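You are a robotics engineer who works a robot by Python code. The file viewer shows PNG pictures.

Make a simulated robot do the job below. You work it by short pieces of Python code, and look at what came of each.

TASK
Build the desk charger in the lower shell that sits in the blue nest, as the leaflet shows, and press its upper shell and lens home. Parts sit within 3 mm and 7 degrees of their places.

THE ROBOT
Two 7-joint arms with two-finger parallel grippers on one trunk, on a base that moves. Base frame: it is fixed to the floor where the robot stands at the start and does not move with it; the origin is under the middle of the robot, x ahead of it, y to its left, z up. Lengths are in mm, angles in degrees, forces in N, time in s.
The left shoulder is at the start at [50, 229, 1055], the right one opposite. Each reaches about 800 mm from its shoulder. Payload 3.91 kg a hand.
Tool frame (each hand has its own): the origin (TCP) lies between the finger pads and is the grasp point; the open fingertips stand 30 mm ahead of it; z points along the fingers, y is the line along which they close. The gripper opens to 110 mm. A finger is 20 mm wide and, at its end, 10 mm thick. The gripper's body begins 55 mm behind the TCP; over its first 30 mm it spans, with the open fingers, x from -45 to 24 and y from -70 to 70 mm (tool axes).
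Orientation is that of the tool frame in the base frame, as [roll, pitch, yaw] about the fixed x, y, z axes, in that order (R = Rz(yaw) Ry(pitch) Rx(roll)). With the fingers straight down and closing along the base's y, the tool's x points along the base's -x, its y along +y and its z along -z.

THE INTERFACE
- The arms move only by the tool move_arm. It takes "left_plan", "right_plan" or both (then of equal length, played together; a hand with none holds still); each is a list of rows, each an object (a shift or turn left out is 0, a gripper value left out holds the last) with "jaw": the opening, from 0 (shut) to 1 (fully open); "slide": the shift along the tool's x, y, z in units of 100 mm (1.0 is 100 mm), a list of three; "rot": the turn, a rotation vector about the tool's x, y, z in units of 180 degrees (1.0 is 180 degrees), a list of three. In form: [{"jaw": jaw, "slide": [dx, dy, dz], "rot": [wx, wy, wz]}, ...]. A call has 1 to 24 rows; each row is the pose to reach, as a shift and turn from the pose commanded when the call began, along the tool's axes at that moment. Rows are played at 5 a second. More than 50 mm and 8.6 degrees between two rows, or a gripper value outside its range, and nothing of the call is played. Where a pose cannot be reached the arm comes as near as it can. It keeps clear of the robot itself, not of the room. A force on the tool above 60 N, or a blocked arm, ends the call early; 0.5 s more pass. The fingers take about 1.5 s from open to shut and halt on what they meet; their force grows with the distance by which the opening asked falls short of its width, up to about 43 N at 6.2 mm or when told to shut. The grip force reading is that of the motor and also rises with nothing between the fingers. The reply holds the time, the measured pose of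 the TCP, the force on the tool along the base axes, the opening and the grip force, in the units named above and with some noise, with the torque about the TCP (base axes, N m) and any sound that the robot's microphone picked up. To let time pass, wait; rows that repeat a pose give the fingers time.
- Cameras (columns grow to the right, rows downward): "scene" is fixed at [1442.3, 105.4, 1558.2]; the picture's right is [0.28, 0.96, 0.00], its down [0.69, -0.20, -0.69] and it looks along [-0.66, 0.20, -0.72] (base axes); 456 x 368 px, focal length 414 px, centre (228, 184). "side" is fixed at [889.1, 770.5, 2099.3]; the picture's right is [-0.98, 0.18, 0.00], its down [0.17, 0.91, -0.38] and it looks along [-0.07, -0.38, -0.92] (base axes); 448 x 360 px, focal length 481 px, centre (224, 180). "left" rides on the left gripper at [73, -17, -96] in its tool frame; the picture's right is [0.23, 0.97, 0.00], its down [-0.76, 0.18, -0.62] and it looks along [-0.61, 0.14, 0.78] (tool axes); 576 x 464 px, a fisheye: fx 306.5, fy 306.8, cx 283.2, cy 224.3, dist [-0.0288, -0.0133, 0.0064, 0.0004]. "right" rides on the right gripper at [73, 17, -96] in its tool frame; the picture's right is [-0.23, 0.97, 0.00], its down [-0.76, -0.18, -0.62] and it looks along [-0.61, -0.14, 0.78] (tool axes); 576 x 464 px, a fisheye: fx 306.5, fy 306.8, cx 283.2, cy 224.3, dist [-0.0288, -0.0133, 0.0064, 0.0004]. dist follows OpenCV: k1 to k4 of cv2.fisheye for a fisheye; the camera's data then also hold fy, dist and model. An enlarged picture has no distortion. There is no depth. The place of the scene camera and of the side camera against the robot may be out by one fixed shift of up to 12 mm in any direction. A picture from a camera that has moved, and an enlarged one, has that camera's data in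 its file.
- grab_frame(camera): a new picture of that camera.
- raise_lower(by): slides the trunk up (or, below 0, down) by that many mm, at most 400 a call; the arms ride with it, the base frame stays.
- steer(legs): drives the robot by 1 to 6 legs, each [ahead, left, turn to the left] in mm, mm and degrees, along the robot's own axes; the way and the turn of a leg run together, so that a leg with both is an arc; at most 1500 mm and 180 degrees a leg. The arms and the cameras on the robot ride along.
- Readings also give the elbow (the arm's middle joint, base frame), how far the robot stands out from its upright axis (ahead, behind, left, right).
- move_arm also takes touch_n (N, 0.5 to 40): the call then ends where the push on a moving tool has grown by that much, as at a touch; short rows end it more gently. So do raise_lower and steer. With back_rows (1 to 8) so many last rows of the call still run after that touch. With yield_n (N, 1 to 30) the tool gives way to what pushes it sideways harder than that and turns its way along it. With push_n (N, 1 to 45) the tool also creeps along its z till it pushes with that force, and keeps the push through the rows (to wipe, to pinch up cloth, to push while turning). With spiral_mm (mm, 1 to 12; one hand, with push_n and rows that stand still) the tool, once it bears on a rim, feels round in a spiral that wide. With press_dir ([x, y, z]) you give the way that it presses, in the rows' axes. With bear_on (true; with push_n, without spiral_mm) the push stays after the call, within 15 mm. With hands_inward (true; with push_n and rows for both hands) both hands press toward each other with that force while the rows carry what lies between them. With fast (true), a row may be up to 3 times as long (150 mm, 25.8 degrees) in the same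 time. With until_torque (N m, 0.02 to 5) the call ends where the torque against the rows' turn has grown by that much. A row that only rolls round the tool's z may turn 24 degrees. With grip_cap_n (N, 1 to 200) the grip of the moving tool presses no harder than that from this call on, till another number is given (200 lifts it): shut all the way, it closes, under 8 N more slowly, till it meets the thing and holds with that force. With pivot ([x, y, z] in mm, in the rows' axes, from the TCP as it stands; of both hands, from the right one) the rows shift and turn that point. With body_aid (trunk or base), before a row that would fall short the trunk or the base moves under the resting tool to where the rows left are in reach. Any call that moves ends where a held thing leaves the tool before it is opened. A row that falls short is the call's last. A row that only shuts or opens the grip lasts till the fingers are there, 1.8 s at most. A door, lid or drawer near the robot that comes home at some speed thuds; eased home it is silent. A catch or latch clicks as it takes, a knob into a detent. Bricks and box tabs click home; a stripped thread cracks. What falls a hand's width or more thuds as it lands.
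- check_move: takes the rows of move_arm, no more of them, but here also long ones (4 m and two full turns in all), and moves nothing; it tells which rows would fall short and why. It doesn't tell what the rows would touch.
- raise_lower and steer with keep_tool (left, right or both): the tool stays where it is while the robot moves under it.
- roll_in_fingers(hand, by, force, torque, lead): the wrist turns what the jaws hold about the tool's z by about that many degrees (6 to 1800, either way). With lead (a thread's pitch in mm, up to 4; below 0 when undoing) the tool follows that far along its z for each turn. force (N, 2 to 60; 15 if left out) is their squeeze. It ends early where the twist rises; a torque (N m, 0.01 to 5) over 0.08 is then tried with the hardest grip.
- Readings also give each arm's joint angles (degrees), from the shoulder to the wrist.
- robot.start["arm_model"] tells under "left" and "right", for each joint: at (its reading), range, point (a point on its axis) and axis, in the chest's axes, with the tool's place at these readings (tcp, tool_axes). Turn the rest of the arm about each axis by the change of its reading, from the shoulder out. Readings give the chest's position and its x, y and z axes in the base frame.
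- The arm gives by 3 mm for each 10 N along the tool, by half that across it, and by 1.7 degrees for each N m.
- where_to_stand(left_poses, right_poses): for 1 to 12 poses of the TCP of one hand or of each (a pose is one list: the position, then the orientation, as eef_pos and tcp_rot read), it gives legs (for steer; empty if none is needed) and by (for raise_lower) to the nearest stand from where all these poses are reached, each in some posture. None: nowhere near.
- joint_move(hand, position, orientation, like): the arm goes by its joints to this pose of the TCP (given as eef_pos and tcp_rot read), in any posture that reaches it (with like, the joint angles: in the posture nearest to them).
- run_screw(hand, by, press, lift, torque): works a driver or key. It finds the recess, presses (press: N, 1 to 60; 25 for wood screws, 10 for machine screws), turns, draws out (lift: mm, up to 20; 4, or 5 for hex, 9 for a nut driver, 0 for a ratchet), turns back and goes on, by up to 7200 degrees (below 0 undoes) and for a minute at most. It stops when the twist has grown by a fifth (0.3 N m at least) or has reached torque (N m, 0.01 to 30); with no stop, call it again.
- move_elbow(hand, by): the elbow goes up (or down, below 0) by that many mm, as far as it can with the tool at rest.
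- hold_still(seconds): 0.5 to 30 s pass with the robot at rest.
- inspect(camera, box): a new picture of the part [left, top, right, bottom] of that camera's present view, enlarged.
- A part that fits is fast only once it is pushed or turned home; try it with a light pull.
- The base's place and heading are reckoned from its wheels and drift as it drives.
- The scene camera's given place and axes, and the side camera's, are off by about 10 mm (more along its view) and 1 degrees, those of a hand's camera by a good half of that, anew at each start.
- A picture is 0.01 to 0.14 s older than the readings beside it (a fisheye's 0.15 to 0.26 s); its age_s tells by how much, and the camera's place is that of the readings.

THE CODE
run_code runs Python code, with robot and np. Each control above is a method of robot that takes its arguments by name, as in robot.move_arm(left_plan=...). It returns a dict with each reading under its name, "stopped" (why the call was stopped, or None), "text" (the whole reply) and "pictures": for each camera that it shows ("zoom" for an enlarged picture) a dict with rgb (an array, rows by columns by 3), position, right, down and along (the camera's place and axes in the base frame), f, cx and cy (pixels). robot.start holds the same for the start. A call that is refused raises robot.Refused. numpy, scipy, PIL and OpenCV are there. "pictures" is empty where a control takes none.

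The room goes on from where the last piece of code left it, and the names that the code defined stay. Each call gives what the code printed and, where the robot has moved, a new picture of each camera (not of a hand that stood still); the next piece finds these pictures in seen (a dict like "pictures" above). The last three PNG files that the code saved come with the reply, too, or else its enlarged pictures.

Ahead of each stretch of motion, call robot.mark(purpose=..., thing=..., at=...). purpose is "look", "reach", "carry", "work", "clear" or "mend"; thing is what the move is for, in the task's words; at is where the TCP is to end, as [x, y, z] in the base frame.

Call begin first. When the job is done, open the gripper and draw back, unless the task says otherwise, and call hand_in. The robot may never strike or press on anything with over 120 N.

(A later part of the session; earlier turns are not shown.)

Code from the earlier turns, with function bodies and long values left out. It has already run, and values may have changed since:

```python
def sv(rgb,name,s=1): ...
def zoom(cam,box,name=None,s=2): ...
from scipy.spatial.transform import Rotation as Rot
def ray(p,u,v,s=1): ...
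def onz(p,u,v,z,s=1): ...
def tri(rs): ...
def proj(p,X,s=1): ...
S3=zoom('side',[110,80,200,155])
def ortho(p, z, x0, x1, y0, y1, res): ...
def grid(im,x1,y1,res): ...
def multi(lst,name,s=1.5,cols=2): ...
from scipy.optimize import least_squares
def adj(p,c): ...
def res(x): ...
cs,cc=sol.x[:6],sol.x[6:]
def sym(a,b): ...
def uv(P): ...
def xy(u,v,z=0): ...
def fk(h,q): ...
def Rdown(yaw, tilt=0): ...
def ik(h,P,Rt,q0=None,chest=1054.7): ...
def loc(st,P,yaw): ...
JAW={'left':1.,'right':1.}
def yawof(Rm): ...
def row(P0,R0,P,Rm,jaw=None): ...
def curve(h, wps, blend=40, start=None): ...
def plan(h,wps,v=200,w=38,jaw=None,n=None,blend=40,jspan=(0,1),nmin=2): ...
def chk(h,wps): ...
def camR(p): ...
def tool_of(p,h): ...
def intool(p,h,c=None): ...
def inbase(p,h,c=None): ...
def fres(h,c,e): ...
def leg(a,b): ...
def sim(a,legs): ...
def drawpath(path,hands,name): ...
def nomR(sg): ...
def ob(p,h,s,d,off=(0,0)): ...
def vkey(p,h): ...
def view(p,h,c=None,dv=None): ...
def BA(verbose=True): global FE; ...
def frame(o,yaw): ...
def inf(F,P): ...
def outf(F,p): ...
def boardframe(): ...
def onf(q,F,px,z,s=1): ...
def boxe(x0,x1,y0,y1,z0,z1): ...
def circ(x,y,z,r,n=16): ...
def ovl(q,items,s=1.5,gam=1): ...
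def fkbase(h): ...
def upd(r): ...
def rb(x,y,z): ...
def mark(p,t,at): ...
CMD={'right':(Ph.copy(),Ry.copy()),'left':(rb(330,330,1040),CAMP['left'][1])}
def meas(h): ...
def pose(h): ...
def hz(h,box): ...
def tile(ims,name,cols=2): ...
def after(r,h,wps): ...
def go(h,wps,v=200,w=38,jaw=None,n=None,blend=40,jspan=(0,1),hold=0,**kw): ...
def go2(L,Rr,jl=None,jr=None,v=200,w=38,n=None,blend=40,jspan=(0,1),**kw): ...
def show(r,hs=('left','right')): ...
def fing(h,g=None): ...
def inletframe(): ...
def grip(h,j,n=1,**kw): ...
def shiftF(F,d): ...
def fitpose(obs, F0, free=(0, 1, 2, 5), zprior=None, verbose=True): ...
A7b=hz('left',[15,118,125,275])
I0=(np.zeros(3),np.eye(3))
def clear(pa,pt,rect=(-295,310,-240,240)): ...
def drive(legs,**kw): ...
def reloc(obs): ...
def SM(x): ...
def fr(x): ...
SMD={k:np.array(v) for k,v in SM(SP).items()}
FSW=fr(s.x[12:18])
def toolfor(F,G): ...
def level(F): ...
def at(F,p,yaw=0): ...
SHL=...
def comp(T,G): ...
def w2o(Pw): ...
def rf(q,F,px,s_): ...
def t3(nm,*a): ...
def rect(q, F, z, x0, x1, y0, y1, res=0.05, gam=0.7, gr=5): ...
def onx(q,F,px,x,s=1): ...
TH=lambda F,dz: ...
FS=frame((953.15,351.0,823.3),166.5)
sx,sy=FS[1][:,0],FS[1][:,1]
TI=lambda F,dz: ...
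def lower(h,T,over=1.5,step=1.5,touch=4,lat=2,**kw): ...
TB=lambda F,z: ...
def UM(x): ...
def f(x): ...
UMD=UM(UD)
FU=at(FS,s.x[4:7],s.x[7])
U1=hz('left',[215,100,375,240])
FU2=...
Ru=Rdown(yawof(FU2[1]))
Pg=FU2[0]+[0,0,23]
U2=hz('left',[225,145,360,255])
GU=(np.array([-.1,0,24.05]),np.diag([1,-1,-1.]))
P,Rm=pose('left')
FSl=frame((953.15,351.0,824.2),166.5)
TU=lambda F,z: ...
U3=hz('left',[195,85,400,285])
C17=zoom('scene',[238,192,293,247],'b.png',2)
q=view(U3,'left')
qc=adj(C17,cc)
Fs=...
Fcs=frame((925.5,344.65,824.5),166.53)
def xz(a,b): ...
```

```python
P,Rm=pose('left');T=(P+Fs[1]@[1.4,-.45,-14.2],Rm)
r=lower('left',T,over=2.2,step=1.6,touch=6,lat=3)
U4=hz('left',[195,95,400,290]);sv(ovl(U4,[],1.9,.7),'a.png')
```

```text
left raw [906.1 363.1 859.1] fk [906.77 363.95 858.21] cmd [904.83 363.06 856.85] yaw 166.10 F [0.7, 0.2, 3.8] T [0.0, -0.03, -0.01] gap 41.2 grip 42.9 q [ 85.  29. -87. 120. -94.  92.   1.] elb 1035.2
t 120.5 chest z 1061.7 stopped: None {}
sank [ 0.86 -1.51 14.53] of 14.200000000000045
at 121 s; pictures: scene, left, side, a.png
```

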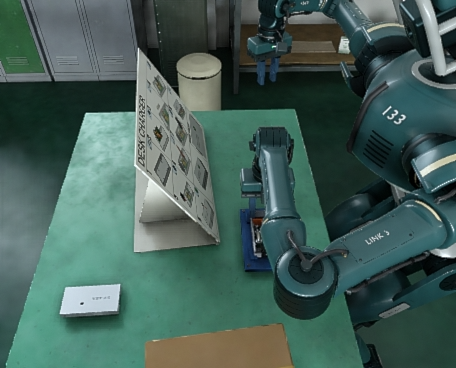

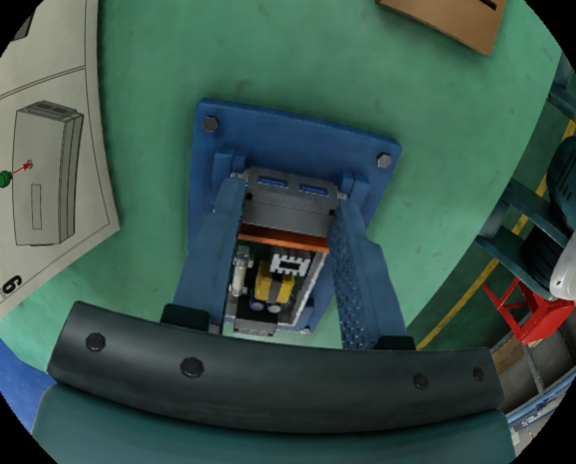

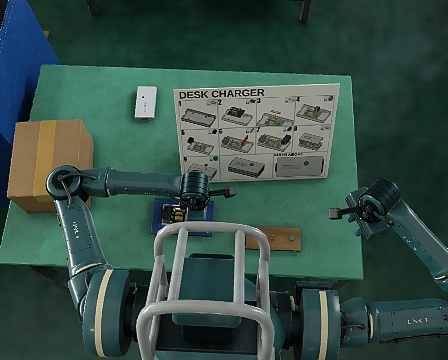

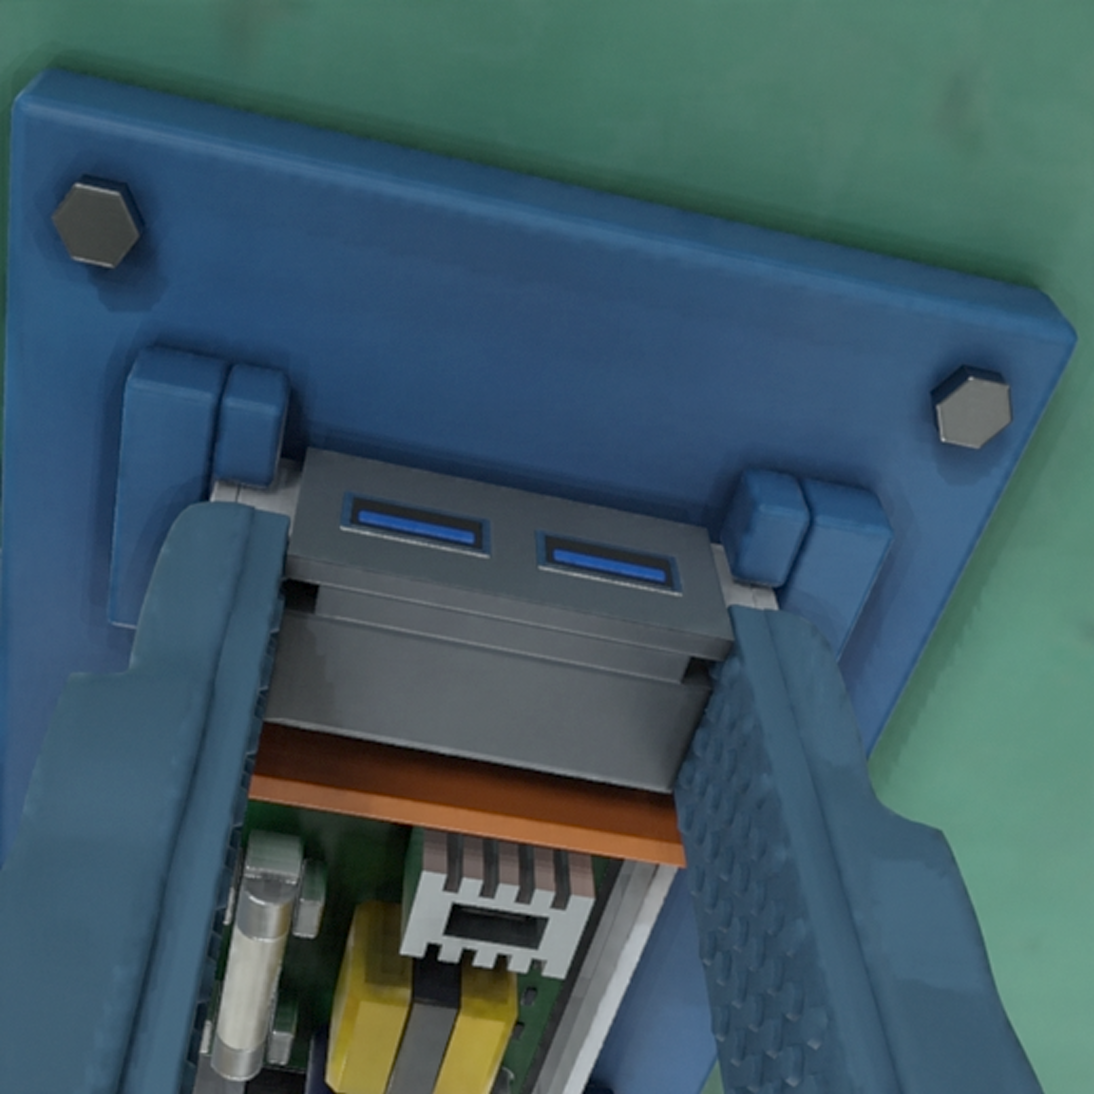

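```python
P,Rm=pose('left');mark('clear','USB block',P+[0,0,60])
r=upd(robot.move_arm(left_plan=[row(P,Rm,P+[0,0,1.2],Rm,50/110)]*2));JAW['left']=50/110;CMD['left']=(P+[0,0,1.2],Rm);show(r,['left'])
U5=hz('left',[195,95,400,290])
FL=frame(w2o((980.4,-39.1,817)),-102+(166.5-166.7));print(FL[0]);TILT=18
def TL(F,d=(0,0,0)):
    Rm=Rdown(yawof(F[1]),TILT);return outf(F,np.array([-5,0,-6.])+d)-Rm[:,2]*30,Rm
mark('reach','upper shell',TL(FL)[0]);Tg=TL(FL)
wp=[(P+[0,0,65],Rm),(np.r_[(Tg[0]-sy*300)[:2],935],Rdown(-135,6)),(np.r_[(Tg[0]-sy*170)[:2],925],Rdown(-108,15)),TL(FL,(-12,0,62)),TL(FL,(0,0,32))]
print(chk('left',wp+[Tg]))
rows=plan('left',wp,190,38,76/110,None,50,(.2,.3));print(len(rows))
P0,R0=pose('left');print([uv(outf(FSW,inf(FS,P0+R0@np.array(x['slide'])*100+(R0@Rot.from_rotvec(np.array(x['rot'])*np.pi).as_matrix())@[110,-20,-110]))).round(0).tolist() for x in rows[::2]])
```

```text
left raw [906.2 363.1 858.7] fk [906.77 363.8  858.05] cmd [904.83 363.06 858.05] yaw 166.60 F [-0.6, -0.5, 0.1] T [0.01, 0.0, 0.01] gap 50.0 grip 0.0 q [ 85.  29. -87. 120. -94.  92.   2.] elb 1035.2
t 121.3 chest z 1061.6 stopped: None {}
[1005.99  -33.16  815.79]
every row is in reach
20
[[334.0, 167.0, 985.0], [361.0, 181.0, 1033.0], [414.0, 216.0, 1042.0], [482.0, 248.0, 1048.0], [552.0, 276.0, 1053.0], [608.0, 315.0, 1058.0], [636.0, 375.0, 1060.0], [650.0, 439.0, 1056.0], [654.0, 509.0, 1046.0], [656.0, 561.0, 1020.0]]
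at 121 s; pictures: scene, left, side, 273_zoom.png
```

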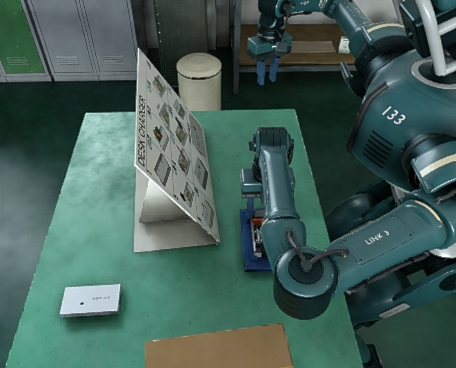

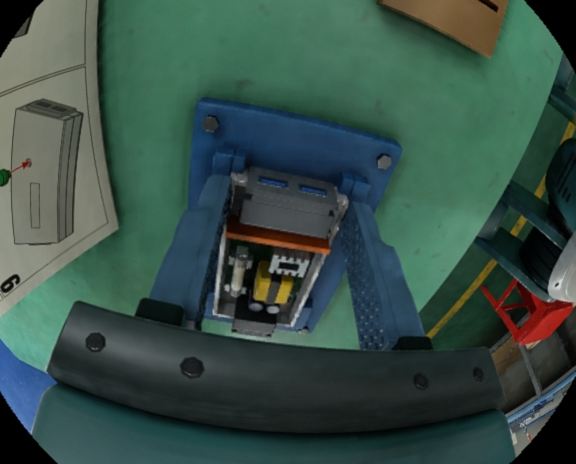

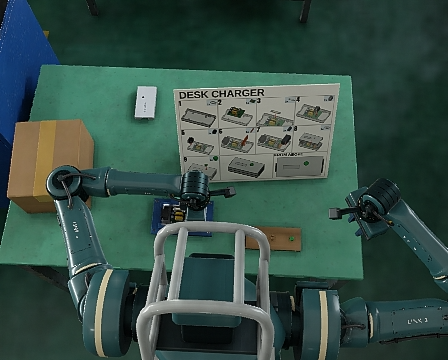

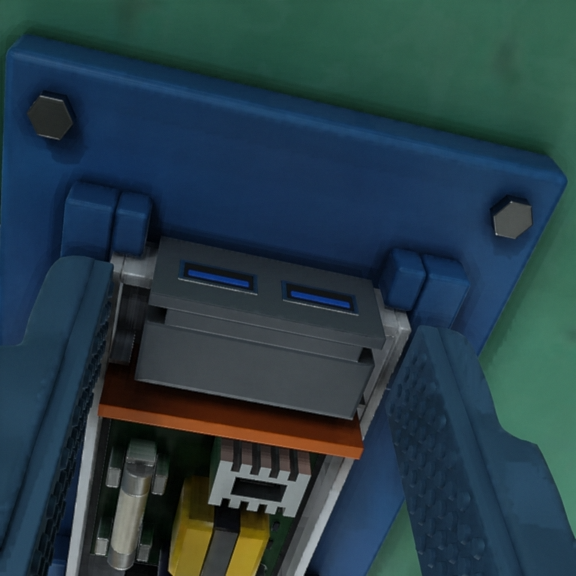

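```python
r=go('left',wp,v=190,jaw=76/110,blend=50,jspan=(.2,.3),hold=2)
LID=boxe(-54.83,54.83,-28.95,28.95,0,0)+circ(16.3,9.1,0,3)
L1=hz('left',[175,60,405,300]);sv(ovl(view(L1,'left'),[(FL,LID,(255,0,0))],2.2,.9),'a.png')
D3=zoom('side',[150,192,216,240],'b.png',2.4)
```

```text
left raw [1010.8  -19.   871.9] fk [1011.53  -20.64  873.42] cmd [1009.01  -19.21  870.32] yaw -102.30 F [0.1, -0.5, 0.4] T [0.04, 0.03, 0.01] gap 75.6 grip 0.1 q [  86.   23.  -82.   43. -104.   75.   22.] elb 1045.7
t 125.8 chest z 1065.1 stopped: None {'left_mean force': [-0.41, -0.24, -0.25], 'right_mean force': [-0.07, -0.21, 0.03]}
at 126 s; pictures: scene, left, side, a.png, b.png
```

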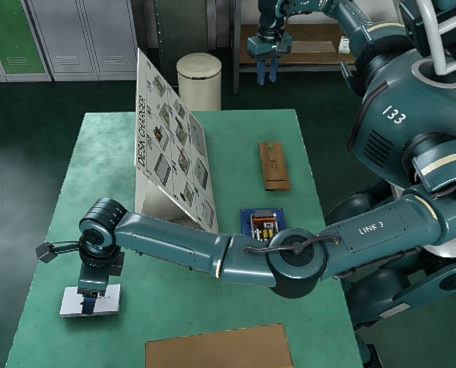

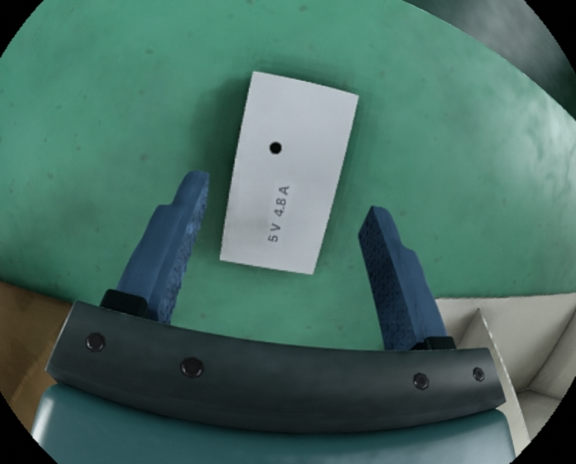

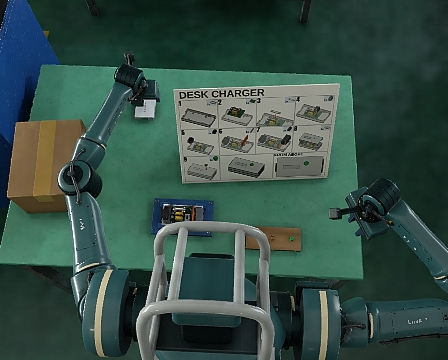

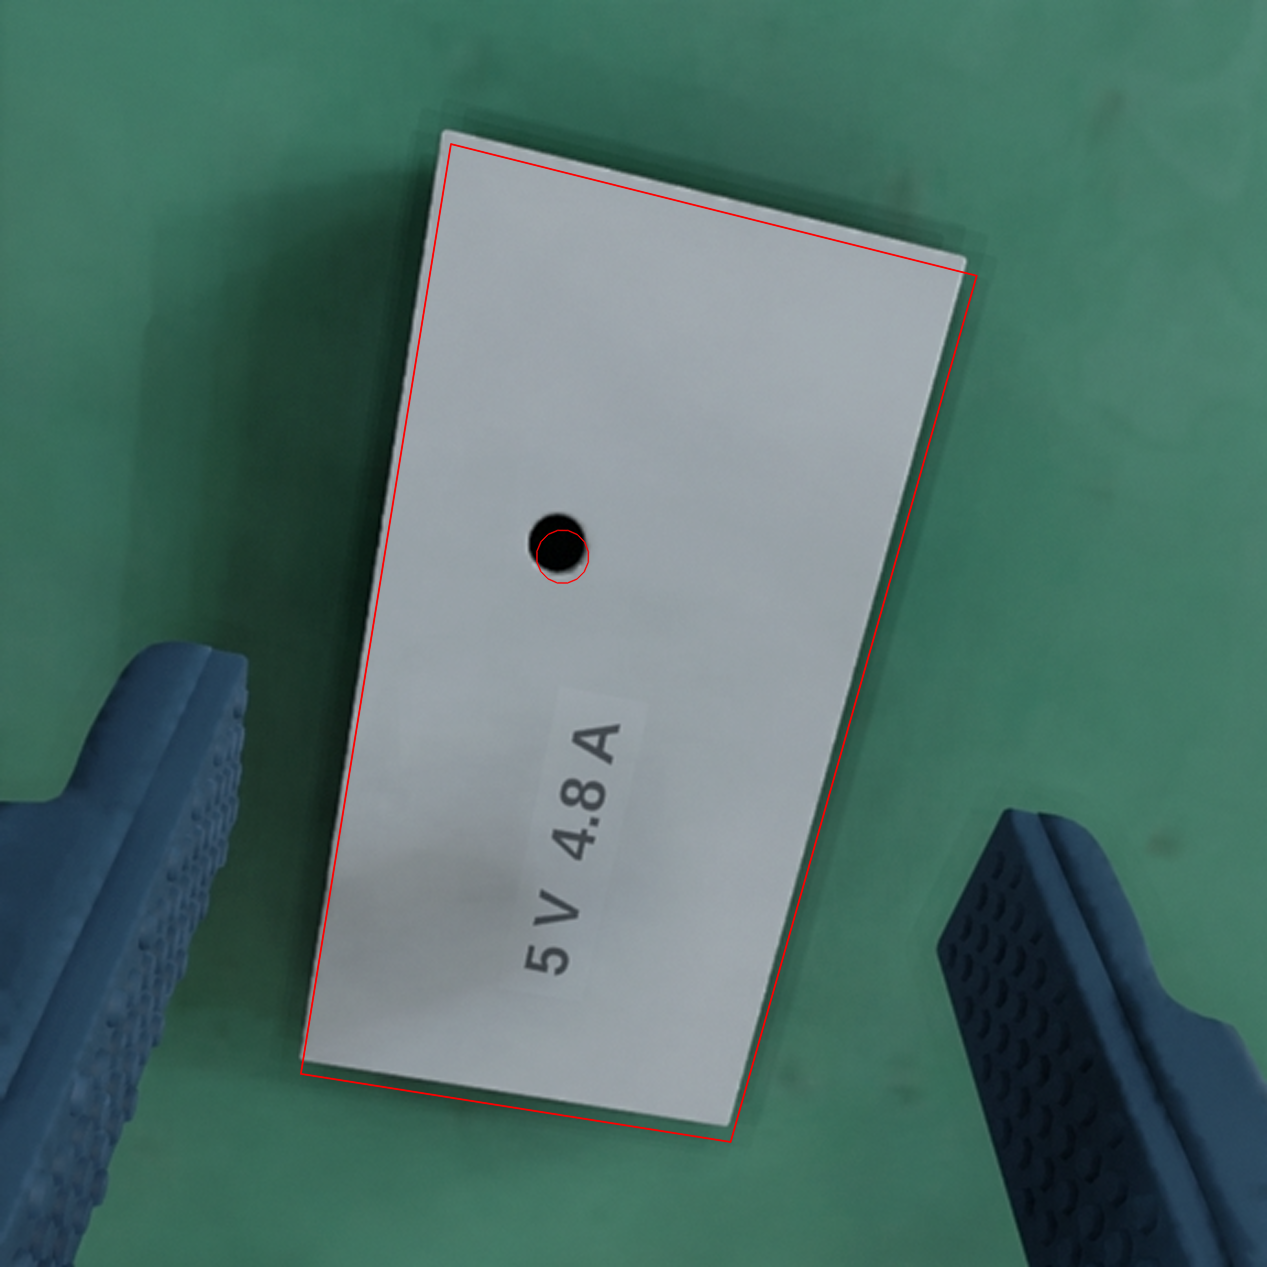

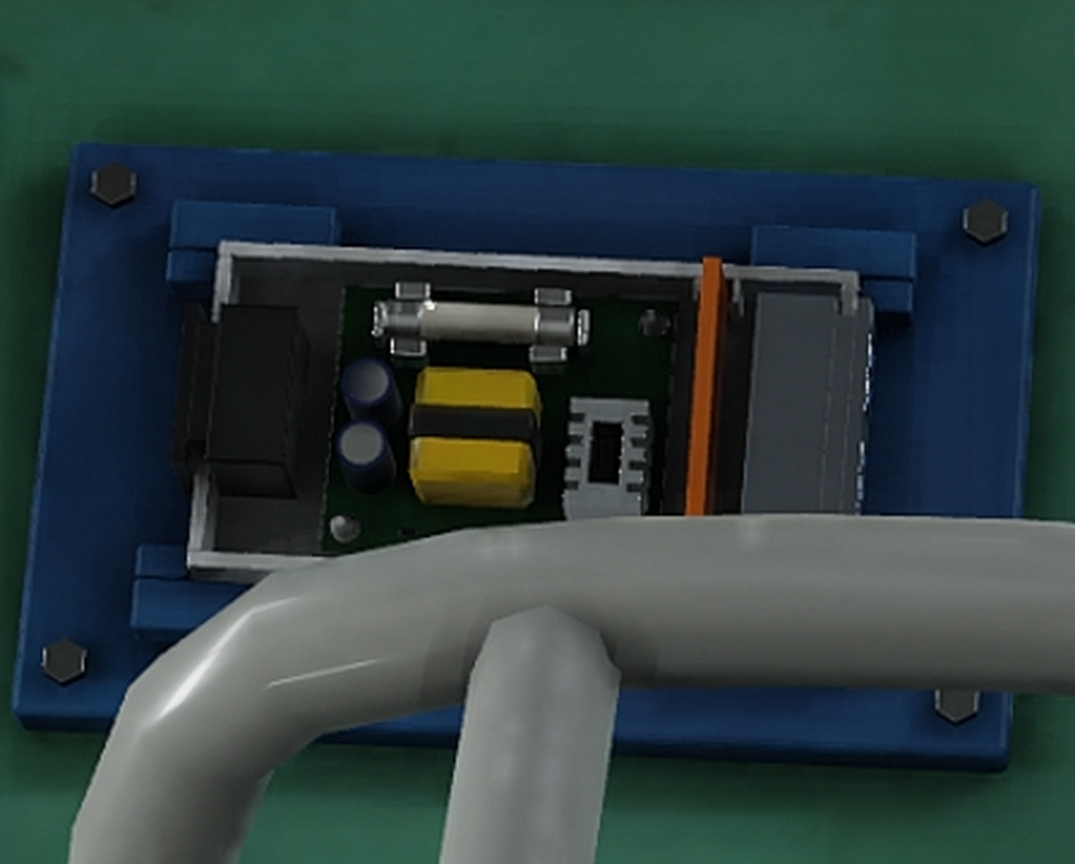

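```python
LM=dict(pp=(54.83,28.85,0),pm=(54.83,-28.85,0),mm=(-54.83,-28.85,0),mp=(-54.83,28.85,0))
q=view(L1,'left');FL2=fitpose([(q,LM[k],np.array(p)/2.2) for k,p in dict(pp=(442,128),pm=(968,257),mm=(728,1127),mp=(299,1058)).items()],FL)
print('hole',onf(q,FL2,(557,543),0,2.2),[onf(q,FL2,p,0,2.2) for p in[(528,543),(587,543)]])
qa=view(A7b,'left');Fa_=fitpose([(qa,LM[k],np.array(p)/1.5) for k,p in dict(pp=(89,124),pm=(599,192),mm=(791,777),mp=(465,743)).items()],frame((994,-50,816),-104))
print([onx(qa,Fa_,p,54.83,1.5) for p in[(654,163),(572,150),(515,175),(217,130),(280,107),(198,94)]])
L1b=zoom('scene',[52,275,130,325]);sv(ovl(L1b,[],2,.8),'b.png')
sv(ovl(S3,[],4,.7)[560:820,470:960],'c.png')
```

```text
fit [1006.57  -34.91  814.75] yaw -101.91 tilt [0. 0.] rms 0.41 max 0.8
hole [16.04  8.98  0.  ] [array([15.37, 12.24,  0.  ]), array([16.73,  5.6 ,  0.  ])]
fit [994.22 -56.98 816.65] yaw -105.13 tilt [0. 0.] rms 2.04 max 3.1
[array([ 54.83, -28.16, -13.52]), array([ 54.83, -17.63, -13.57]), array([ 54.83, -17.54,  -2.78]), array([54.83, 16.96, -2.52]), array([ 54.83,  17.92, -12.66]), array([ 54.83,  27.8 , -12.71])]
at 126 s; pictures: b.png, c.png
```

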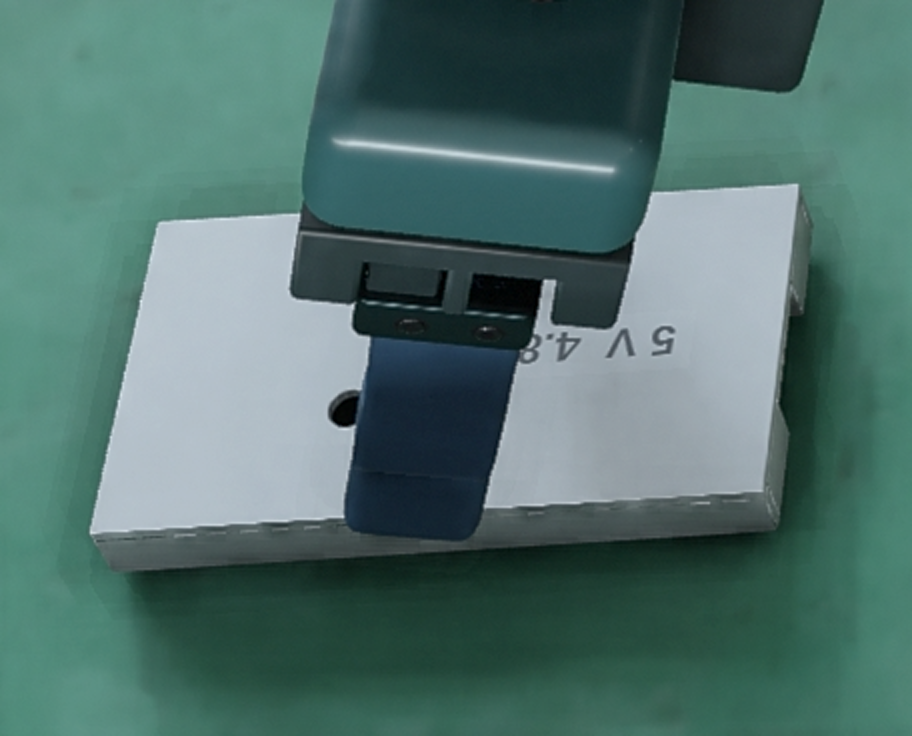

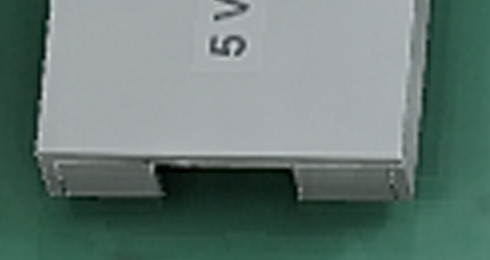

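```python
Tg=TL(FL2,(2,0,-.5));mark('reach','upper shell',Tg[0])
r=go('left',[(Tg[0]+[0,0,15],Tg[1]),Tg],v=55,blend=8,jaw=67/110,jspan=(0,.2))
r=grip('left',0,n=2,grip_cap_n=35)
L2=hz('left',[165,60,415,330]);sv(ovl(L2,[],2.2,.9),'a.png')
```

```text
left raw [1009.8  -22.9  839.2] fk [1010.75  -24.43  839.76] cmd [1009.1   -22.91  836.79] yaw -102.30 F [0.5, -1.5, -0.2] T [-0.03, 0.0, -0.02] gap 66.6 grip 0.1 q [  83.   21.  -82.   39. -105.   72.   20.] elb 1033.3
t 127.1 chest z 1065.1 stopped: None {}
left raw [1009.6  -22.8  839.2] fk [1009.9   -24.36  839.81] cmd [1009.1   -22.91  836.79] yaw -101.80 F [0.7, -0.3, -0.4] T [-0.02, 0.01, -0.04] gap 57.3 grip 33.7 q [  83.   21.  -82.   39. -105.   72.   21.] elb 1031.1
t 128.1 chest z 1065.1 stopped: None {'left_mean force': [-0.08, -0.38, -0.01], 'right_mean force': [0.19, -0.19, 0.05]}
at 128 s; pictures: scene, left, side, a.png
```

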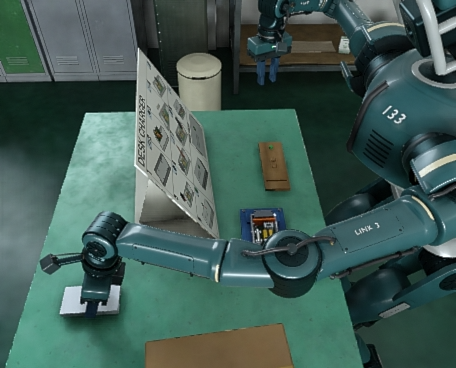

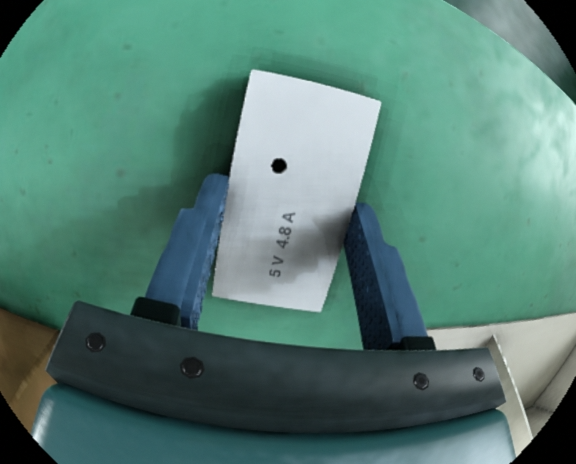

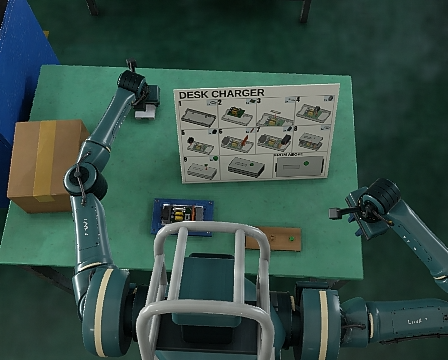

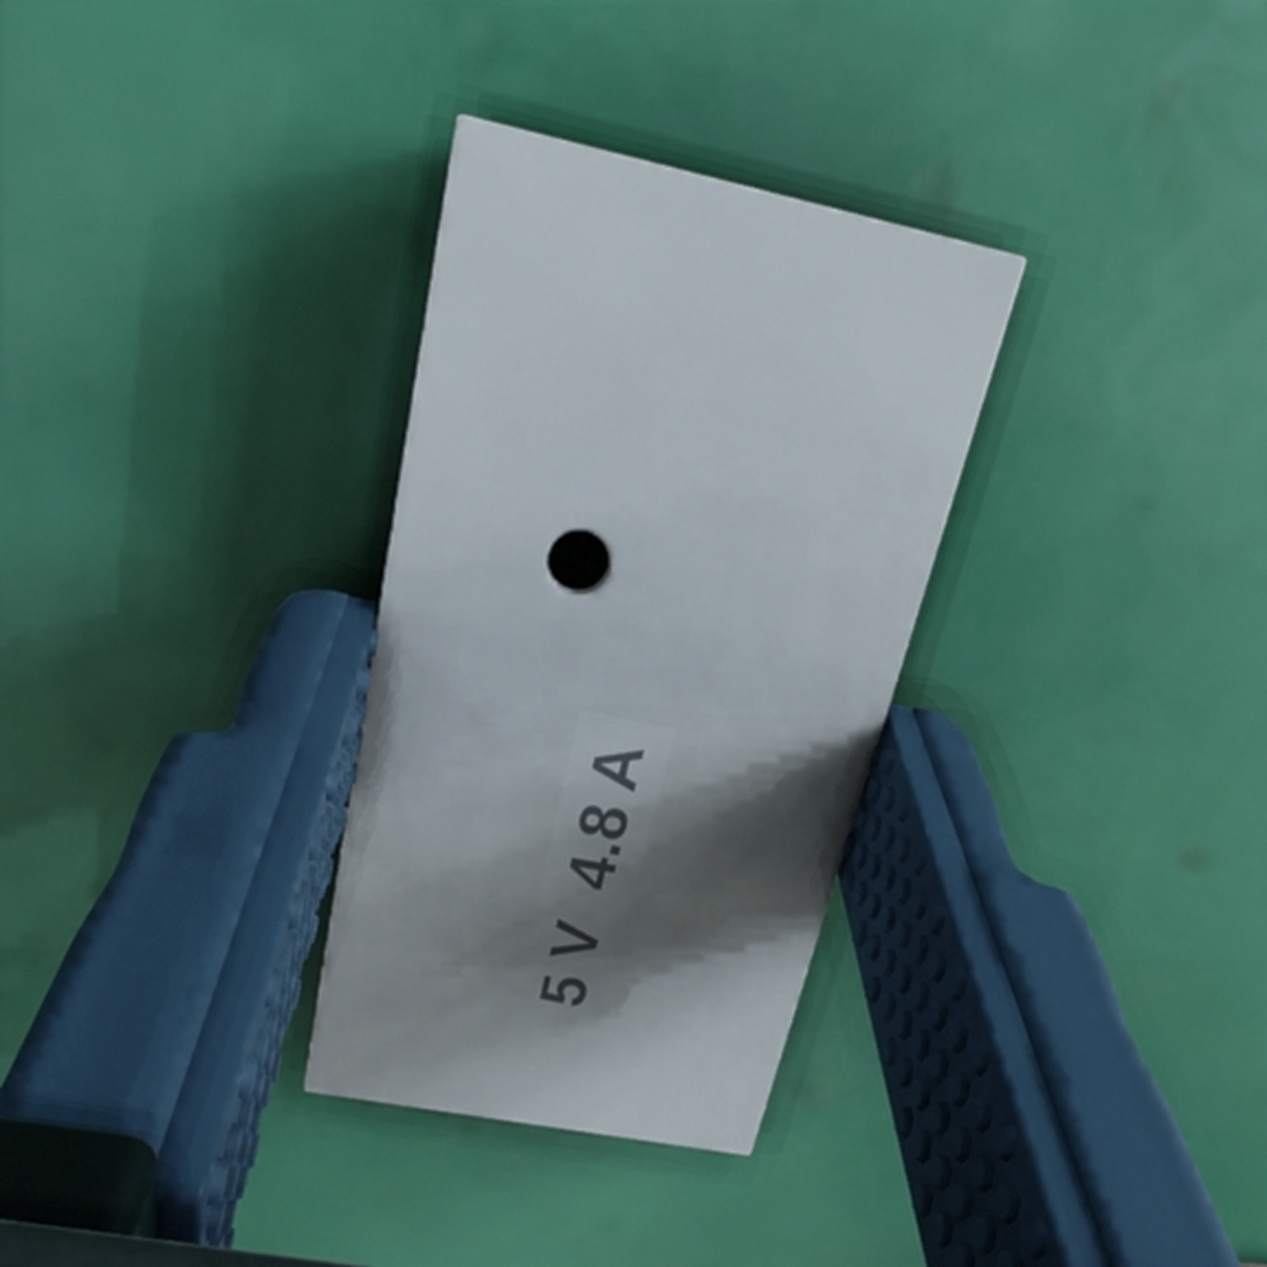

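```python
qt=intool(L2,'left');P,Rm=pose('left');G0=(Rm.T@(FL2[0]-P),Rm.T@FL2[1])
def fit6(obs,G0):
    def mk(x):return (G0[0]+x[:3],G0[1]@Rot.from_rotvec(np.radians(x[3:])).as_matrix())
    s=least_squares(lambda x:np.r_[np.concatenate([proj(q,outf(mk(x),m))[0]-px for q,m,px in obs]),x[3:5]*1.5],np.zeros(6));print('fit6',s.x,'rms %.2f'%np.sqrt((s.fun**2).mean()));return mk(s.x)
obL=[(qt,LM[k],np.array(p)/2.2) for k,p in dict(pp=(458,112),pm=(1027,258),mm=(750,1156),mp=(304,1090)).items()]+[(qt,(16.04,8.98,0),np.array((579,561))/2.2)]
GL=fit6(obL,G0);print(G0[0],GL[0],'tips in lid',inf(GL,[0,0,30]))
GL=(GL[0],G0[1]@Rot.from_euler('z',yawof(G0[1].T@GL[1]),degrees=True).as_matrix())
FSl=frame((952.6,351.5,824.3),166.55);TLd=lambda F,z:toolfor(at(F,(0,0,z)),GL);mark('carry','upper shell',TLd(FSl,13)[0])
wp=[(P-sy*12+[0,0,70],Rm),(np.r_[(P-sy*200)[:2],925],Rdown(-112,TILT)),(np.r_[(P-sy*320+sx*35)[:2],925],Rdown(-155,TILT)),TLd(FSl,68),TLd(FSl,32)]
rows=plan('left',wp,180,38,None,None,45);print(len(rows))
print([uv(outf(FSW,inf(FS,P+Rm@np.array(x['slide'])*100+(Rm@Rot.from_rotvec(np.array(x['rot'])*np.pi).as_matrix())@[110,-20,-110]))).round(0).tolist() for x in rows[::2]])
r=go('left',wp,v=180,blend=45,hold=2)
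L3=hz('left',[150,25,440,330]);sv(ovl(view(L3,'left'),[(FSl,SHL,(255,0,0))],2.6,.8),'a.png')
C18=zoom('scene',[235,205,300,275],'b.png',2);D4=zoom('side',[150,192,216,240],'c.png',2.4)
```

```text
fit6 [-0.52 -0.05  0.3  -0.12  0.1  -0.07] rms 0.22
[ 4.86  0.   24.75] [ 4.34 -0.05 25.04] tips in lid [-2.59 -0.04 -6.06]
21
[[657.0, 565.0, 991.0], [656.0, 533.0, 1046.0], [652.0, 467.0, 1055.0], [646.0, 399.0, 1062.0], [625.0, 345.0, 1065.0], [595.0, 301.0, 1065.0], [563.0, 258.0, 1064.0], [522.0, 223.0, 1062.0], [477.0, 195.0, 1058.0], [443.0, 170.0, 1050.0], [434.0, 167.0, 1019.0]]
left raw [966.5 347.9 880. ] fk [966.41 347.44 880.96] cmd [964.16 348.8  878.78] yaw 166.40 F [-0.4, -0.1, -0.6] T [-0.01, -0.05, 0.0] gap 57.3 grip 34.4 q [ 83.  53. -83. 129. -88.  76. -14.] elb 1041.9
t 132.9 chest z 1064.6 stopped: None {'left_mean force': [-0.06, -0.5, -0.26], 'right_mean force': [-0.29, -0.05, 0.24]}
at 133 s; pictures: scene, left, side, a.png, b.png, c.png
```

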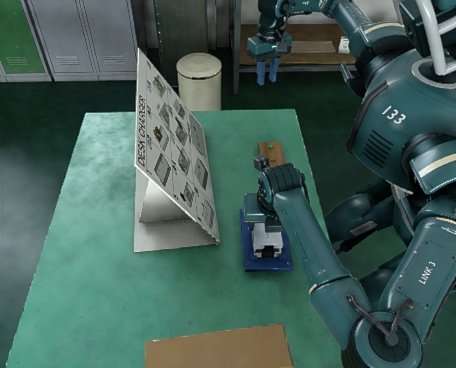

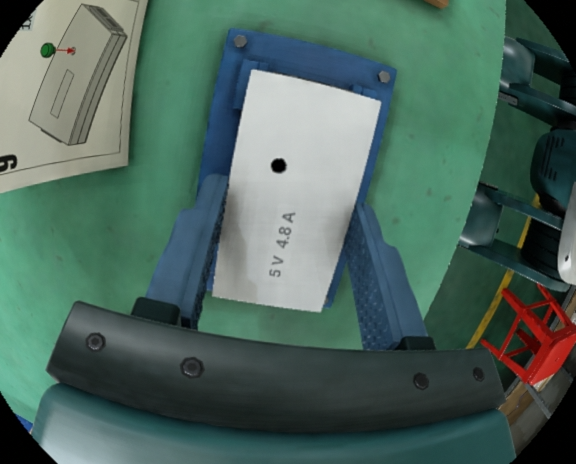

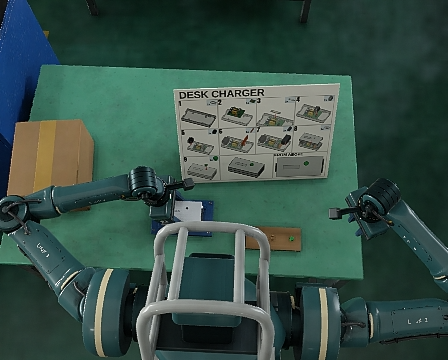

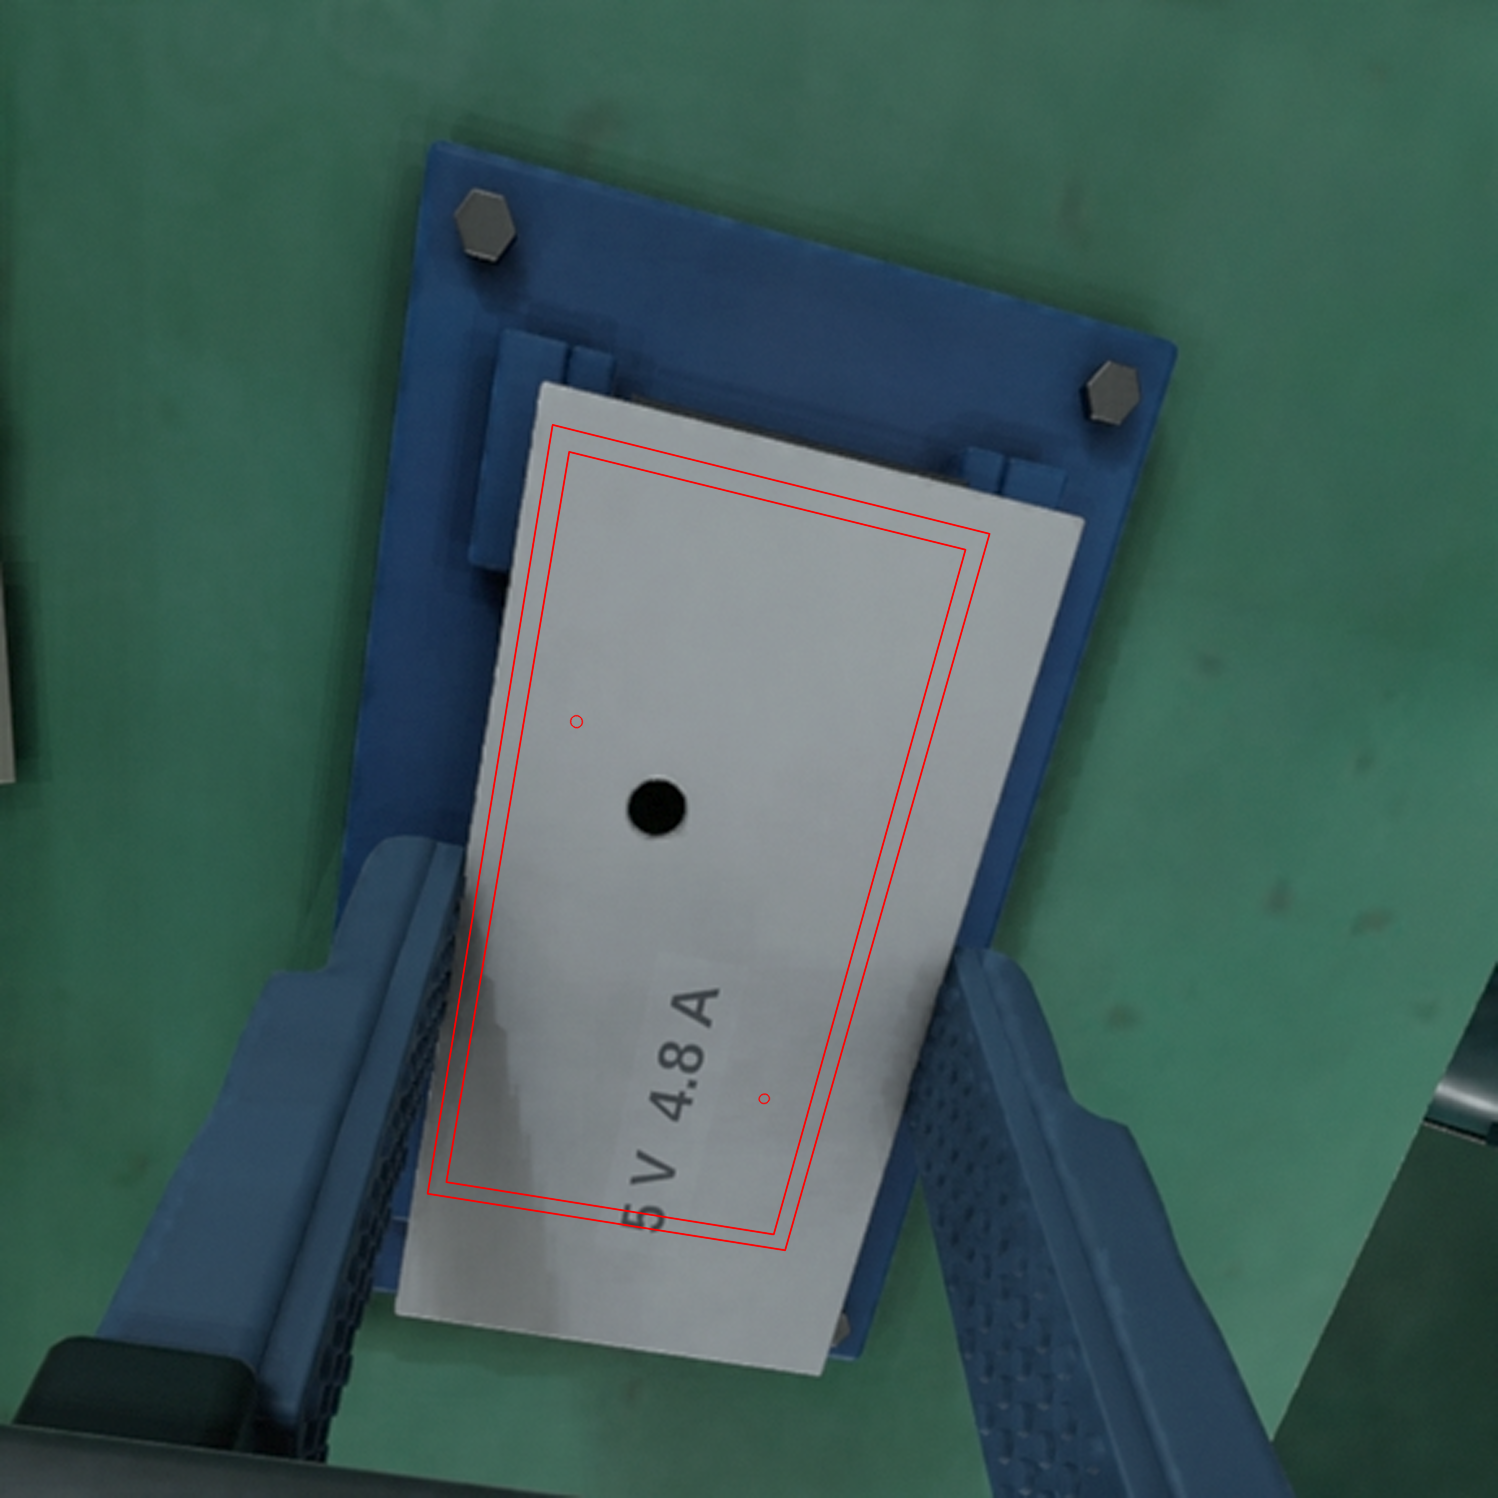

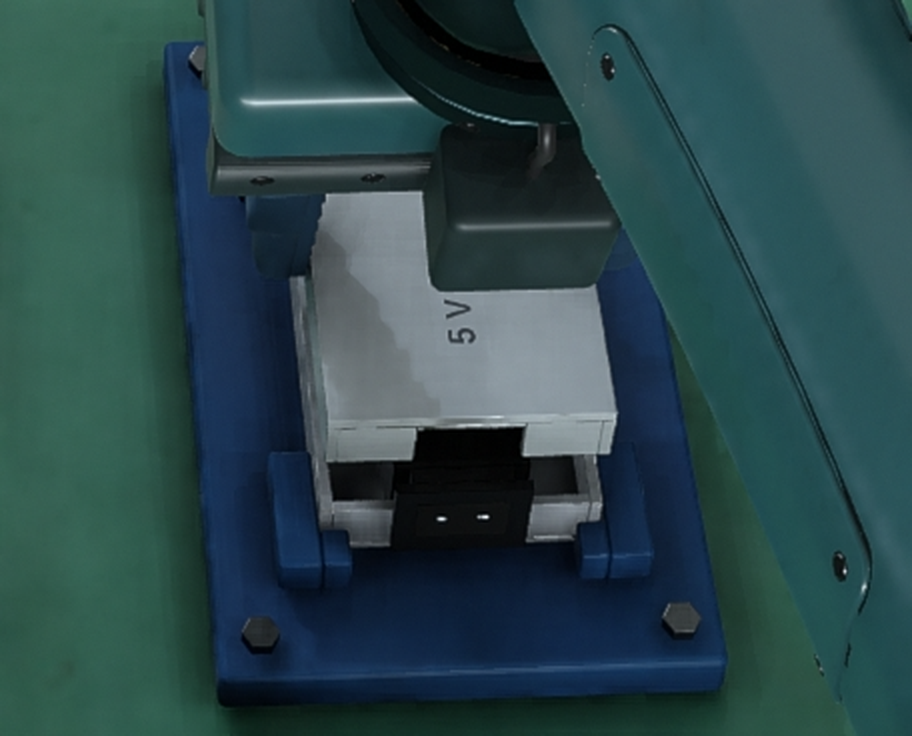

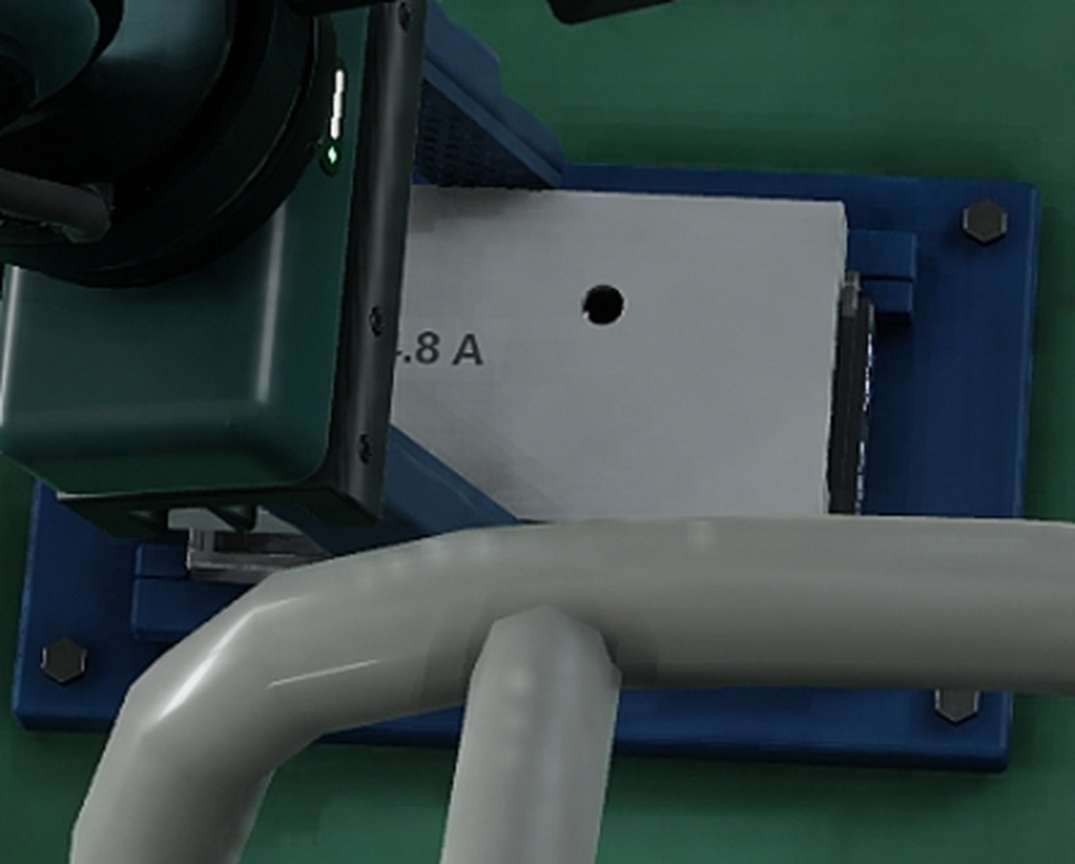

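```python
q=view(L3,'left');qc=adj(C18,cc);qs=adj(D4,cs);qs3=adj(D3,cs)
Nh=fitpose([(q,SMD[k],np.array(p)/2.6) for k,p in dict(bpp=(484,225),bpm=(1114,392),bmm=(829,1329)).items()],FSl)
Nc=fitpose([(qc,SMD[k],np.array(p)/2) for k,p in dict(bmp=(260,633),bmm=(681,619)).items()],level(FSW),free=(0,1))
Ns=fitpose([(qs3,SMD[k],np.array(p)/2.4) for k,p in dict(bmp=(113,184),bpp=(985,221),bmm=(63,660),bpm=(957,700)).items()],level(FSW),zprior=(FSW[0][2],.05))
print('shell in nest (side)',[onf(qs3,Ns,p,0,2.4)[:2] for p in[(219,241),(860,271),(188,566)]],'(scene)',[onf(qc,Nc,p,0,2)[:2] for p in[(317,512),(602,501)]])
print('inlet (side)',[onf(qs3,Ns,p,11,2.4)[:2] for p in[(186,304),(295,308),(283,463)]],'usb',[onf(qs3,Ns,p,10.3,2.4)[:2] for p in[(757,293),(866,299),(742,510),(856,510)]])
def invf(F):return (-F[1].T@F[0],F[1].T)
def inN(q,F):
    q=dict(q);q['position']=inf(F,q['position'])
    for k in('right','down','along'):q[k]=F[1].T@q[k]
    return q
LM['h']=(16.04,8.98,0)
oh=[(inN(q,Nh),LM[k],np.array(p)/2.6) for k,p in dict(pp=(541,381),pm=(1085,520),mm=(821,1376),mp=(395,1312),h=(657,807)).items()]
oc=[(inN(qc,Nc),LM[k],np.array(p)/2) for k,p in dict(mp=(329,421),mm=(617,412)).items()]
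os_=[(inN(qs,Ns),LM[k],np.array(p)/2.4) for k,p in dict(pp=(842,202),h=(603,304)).items()]
F32=frame((0,0,32),0)
fitpose(oh,F32);fitpose(oc+os_,F32);Fl=fitpose(oh+oc+os_,F32,free=range(6))
print('by grip',inf(Nh,comp(pose('left'),GL)[0]))
```

```text
fit [952.2  352.73 824.14] yaw 166.71 tilt [0. 0.] rms 0.29 max 0.4
fit [926.44 344.72 824.51] yaw 166.70 tilt [0. 0.] rms 0.26 max 0.4
fit [926.43 345.08 824.51] yaw 166.67 tilt [0. 0.] rms 0.17 max 0.3
shell in nest (side) [array([-54.74,  29.77]), array([55.11, 29.35]), array([-54.56, -28.18])] (scene) [array([-53.6 ,  29.87]), array([-53.39, -28.51])]
inlet (side) [array([-57.62,  14.48]), array([-39.16,  14.6 ]), array([-38.71, -12.82])] usb [array([38.59, 21.07]), array([57.08, 20.84]), array([ 38.65, -17.31]), array([ 57.71, -16.44])]
fit [-0.72  1.16 32.2 ] yaw -0.15 tilt [0. 0.] rms 0.37 max 0.6
fit [-1.13  0.8  34.64] yaw -0.18 tilt [0. 0.] rms 0.42 max 0.7
fit [-0.64  1.14 32.77] yaw 0.00 tilt [0.27 0.02] rms 1.02 max 2.0
by grip [-0.67  1.1  32.16]
at 133 s; pictures: none, as the robot has not moved
```

```python
P,Rm=pose('left');T=(P+Nh[1]@[.7,-.55,-19.5],Rot.from_euler('z',.1,degrees=True).as_matrix()@Rm)
r=lower('left',T,over=1,step=1.6,touch=5,lat=3)
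C19=zoom('scene',[235,215,300,275],'b.png',2);D5=zoom('side',[150,192,216,240],'c.png',2)
```

```text
left raw [965.8 349.4 871.4] fk [965.52 348.46 872.74] cmd [963.6  349.5  870.55] yaw 166.40 F [0.0, -0.4, 1.0] T [-0.02, 0.0, -0.02] gap 57.3 grip 34.2 q [ 82.  53. -83. 130. -90.  75. -14.] elb 1036.1
t 135.4 chest z 1064.6 stopped: stopped in row 10 (left h {}
sank [ 0.89 -1.02  8.23] of 19.5
at 135 s; pictures: scene, left, side, b.png, c.png
```

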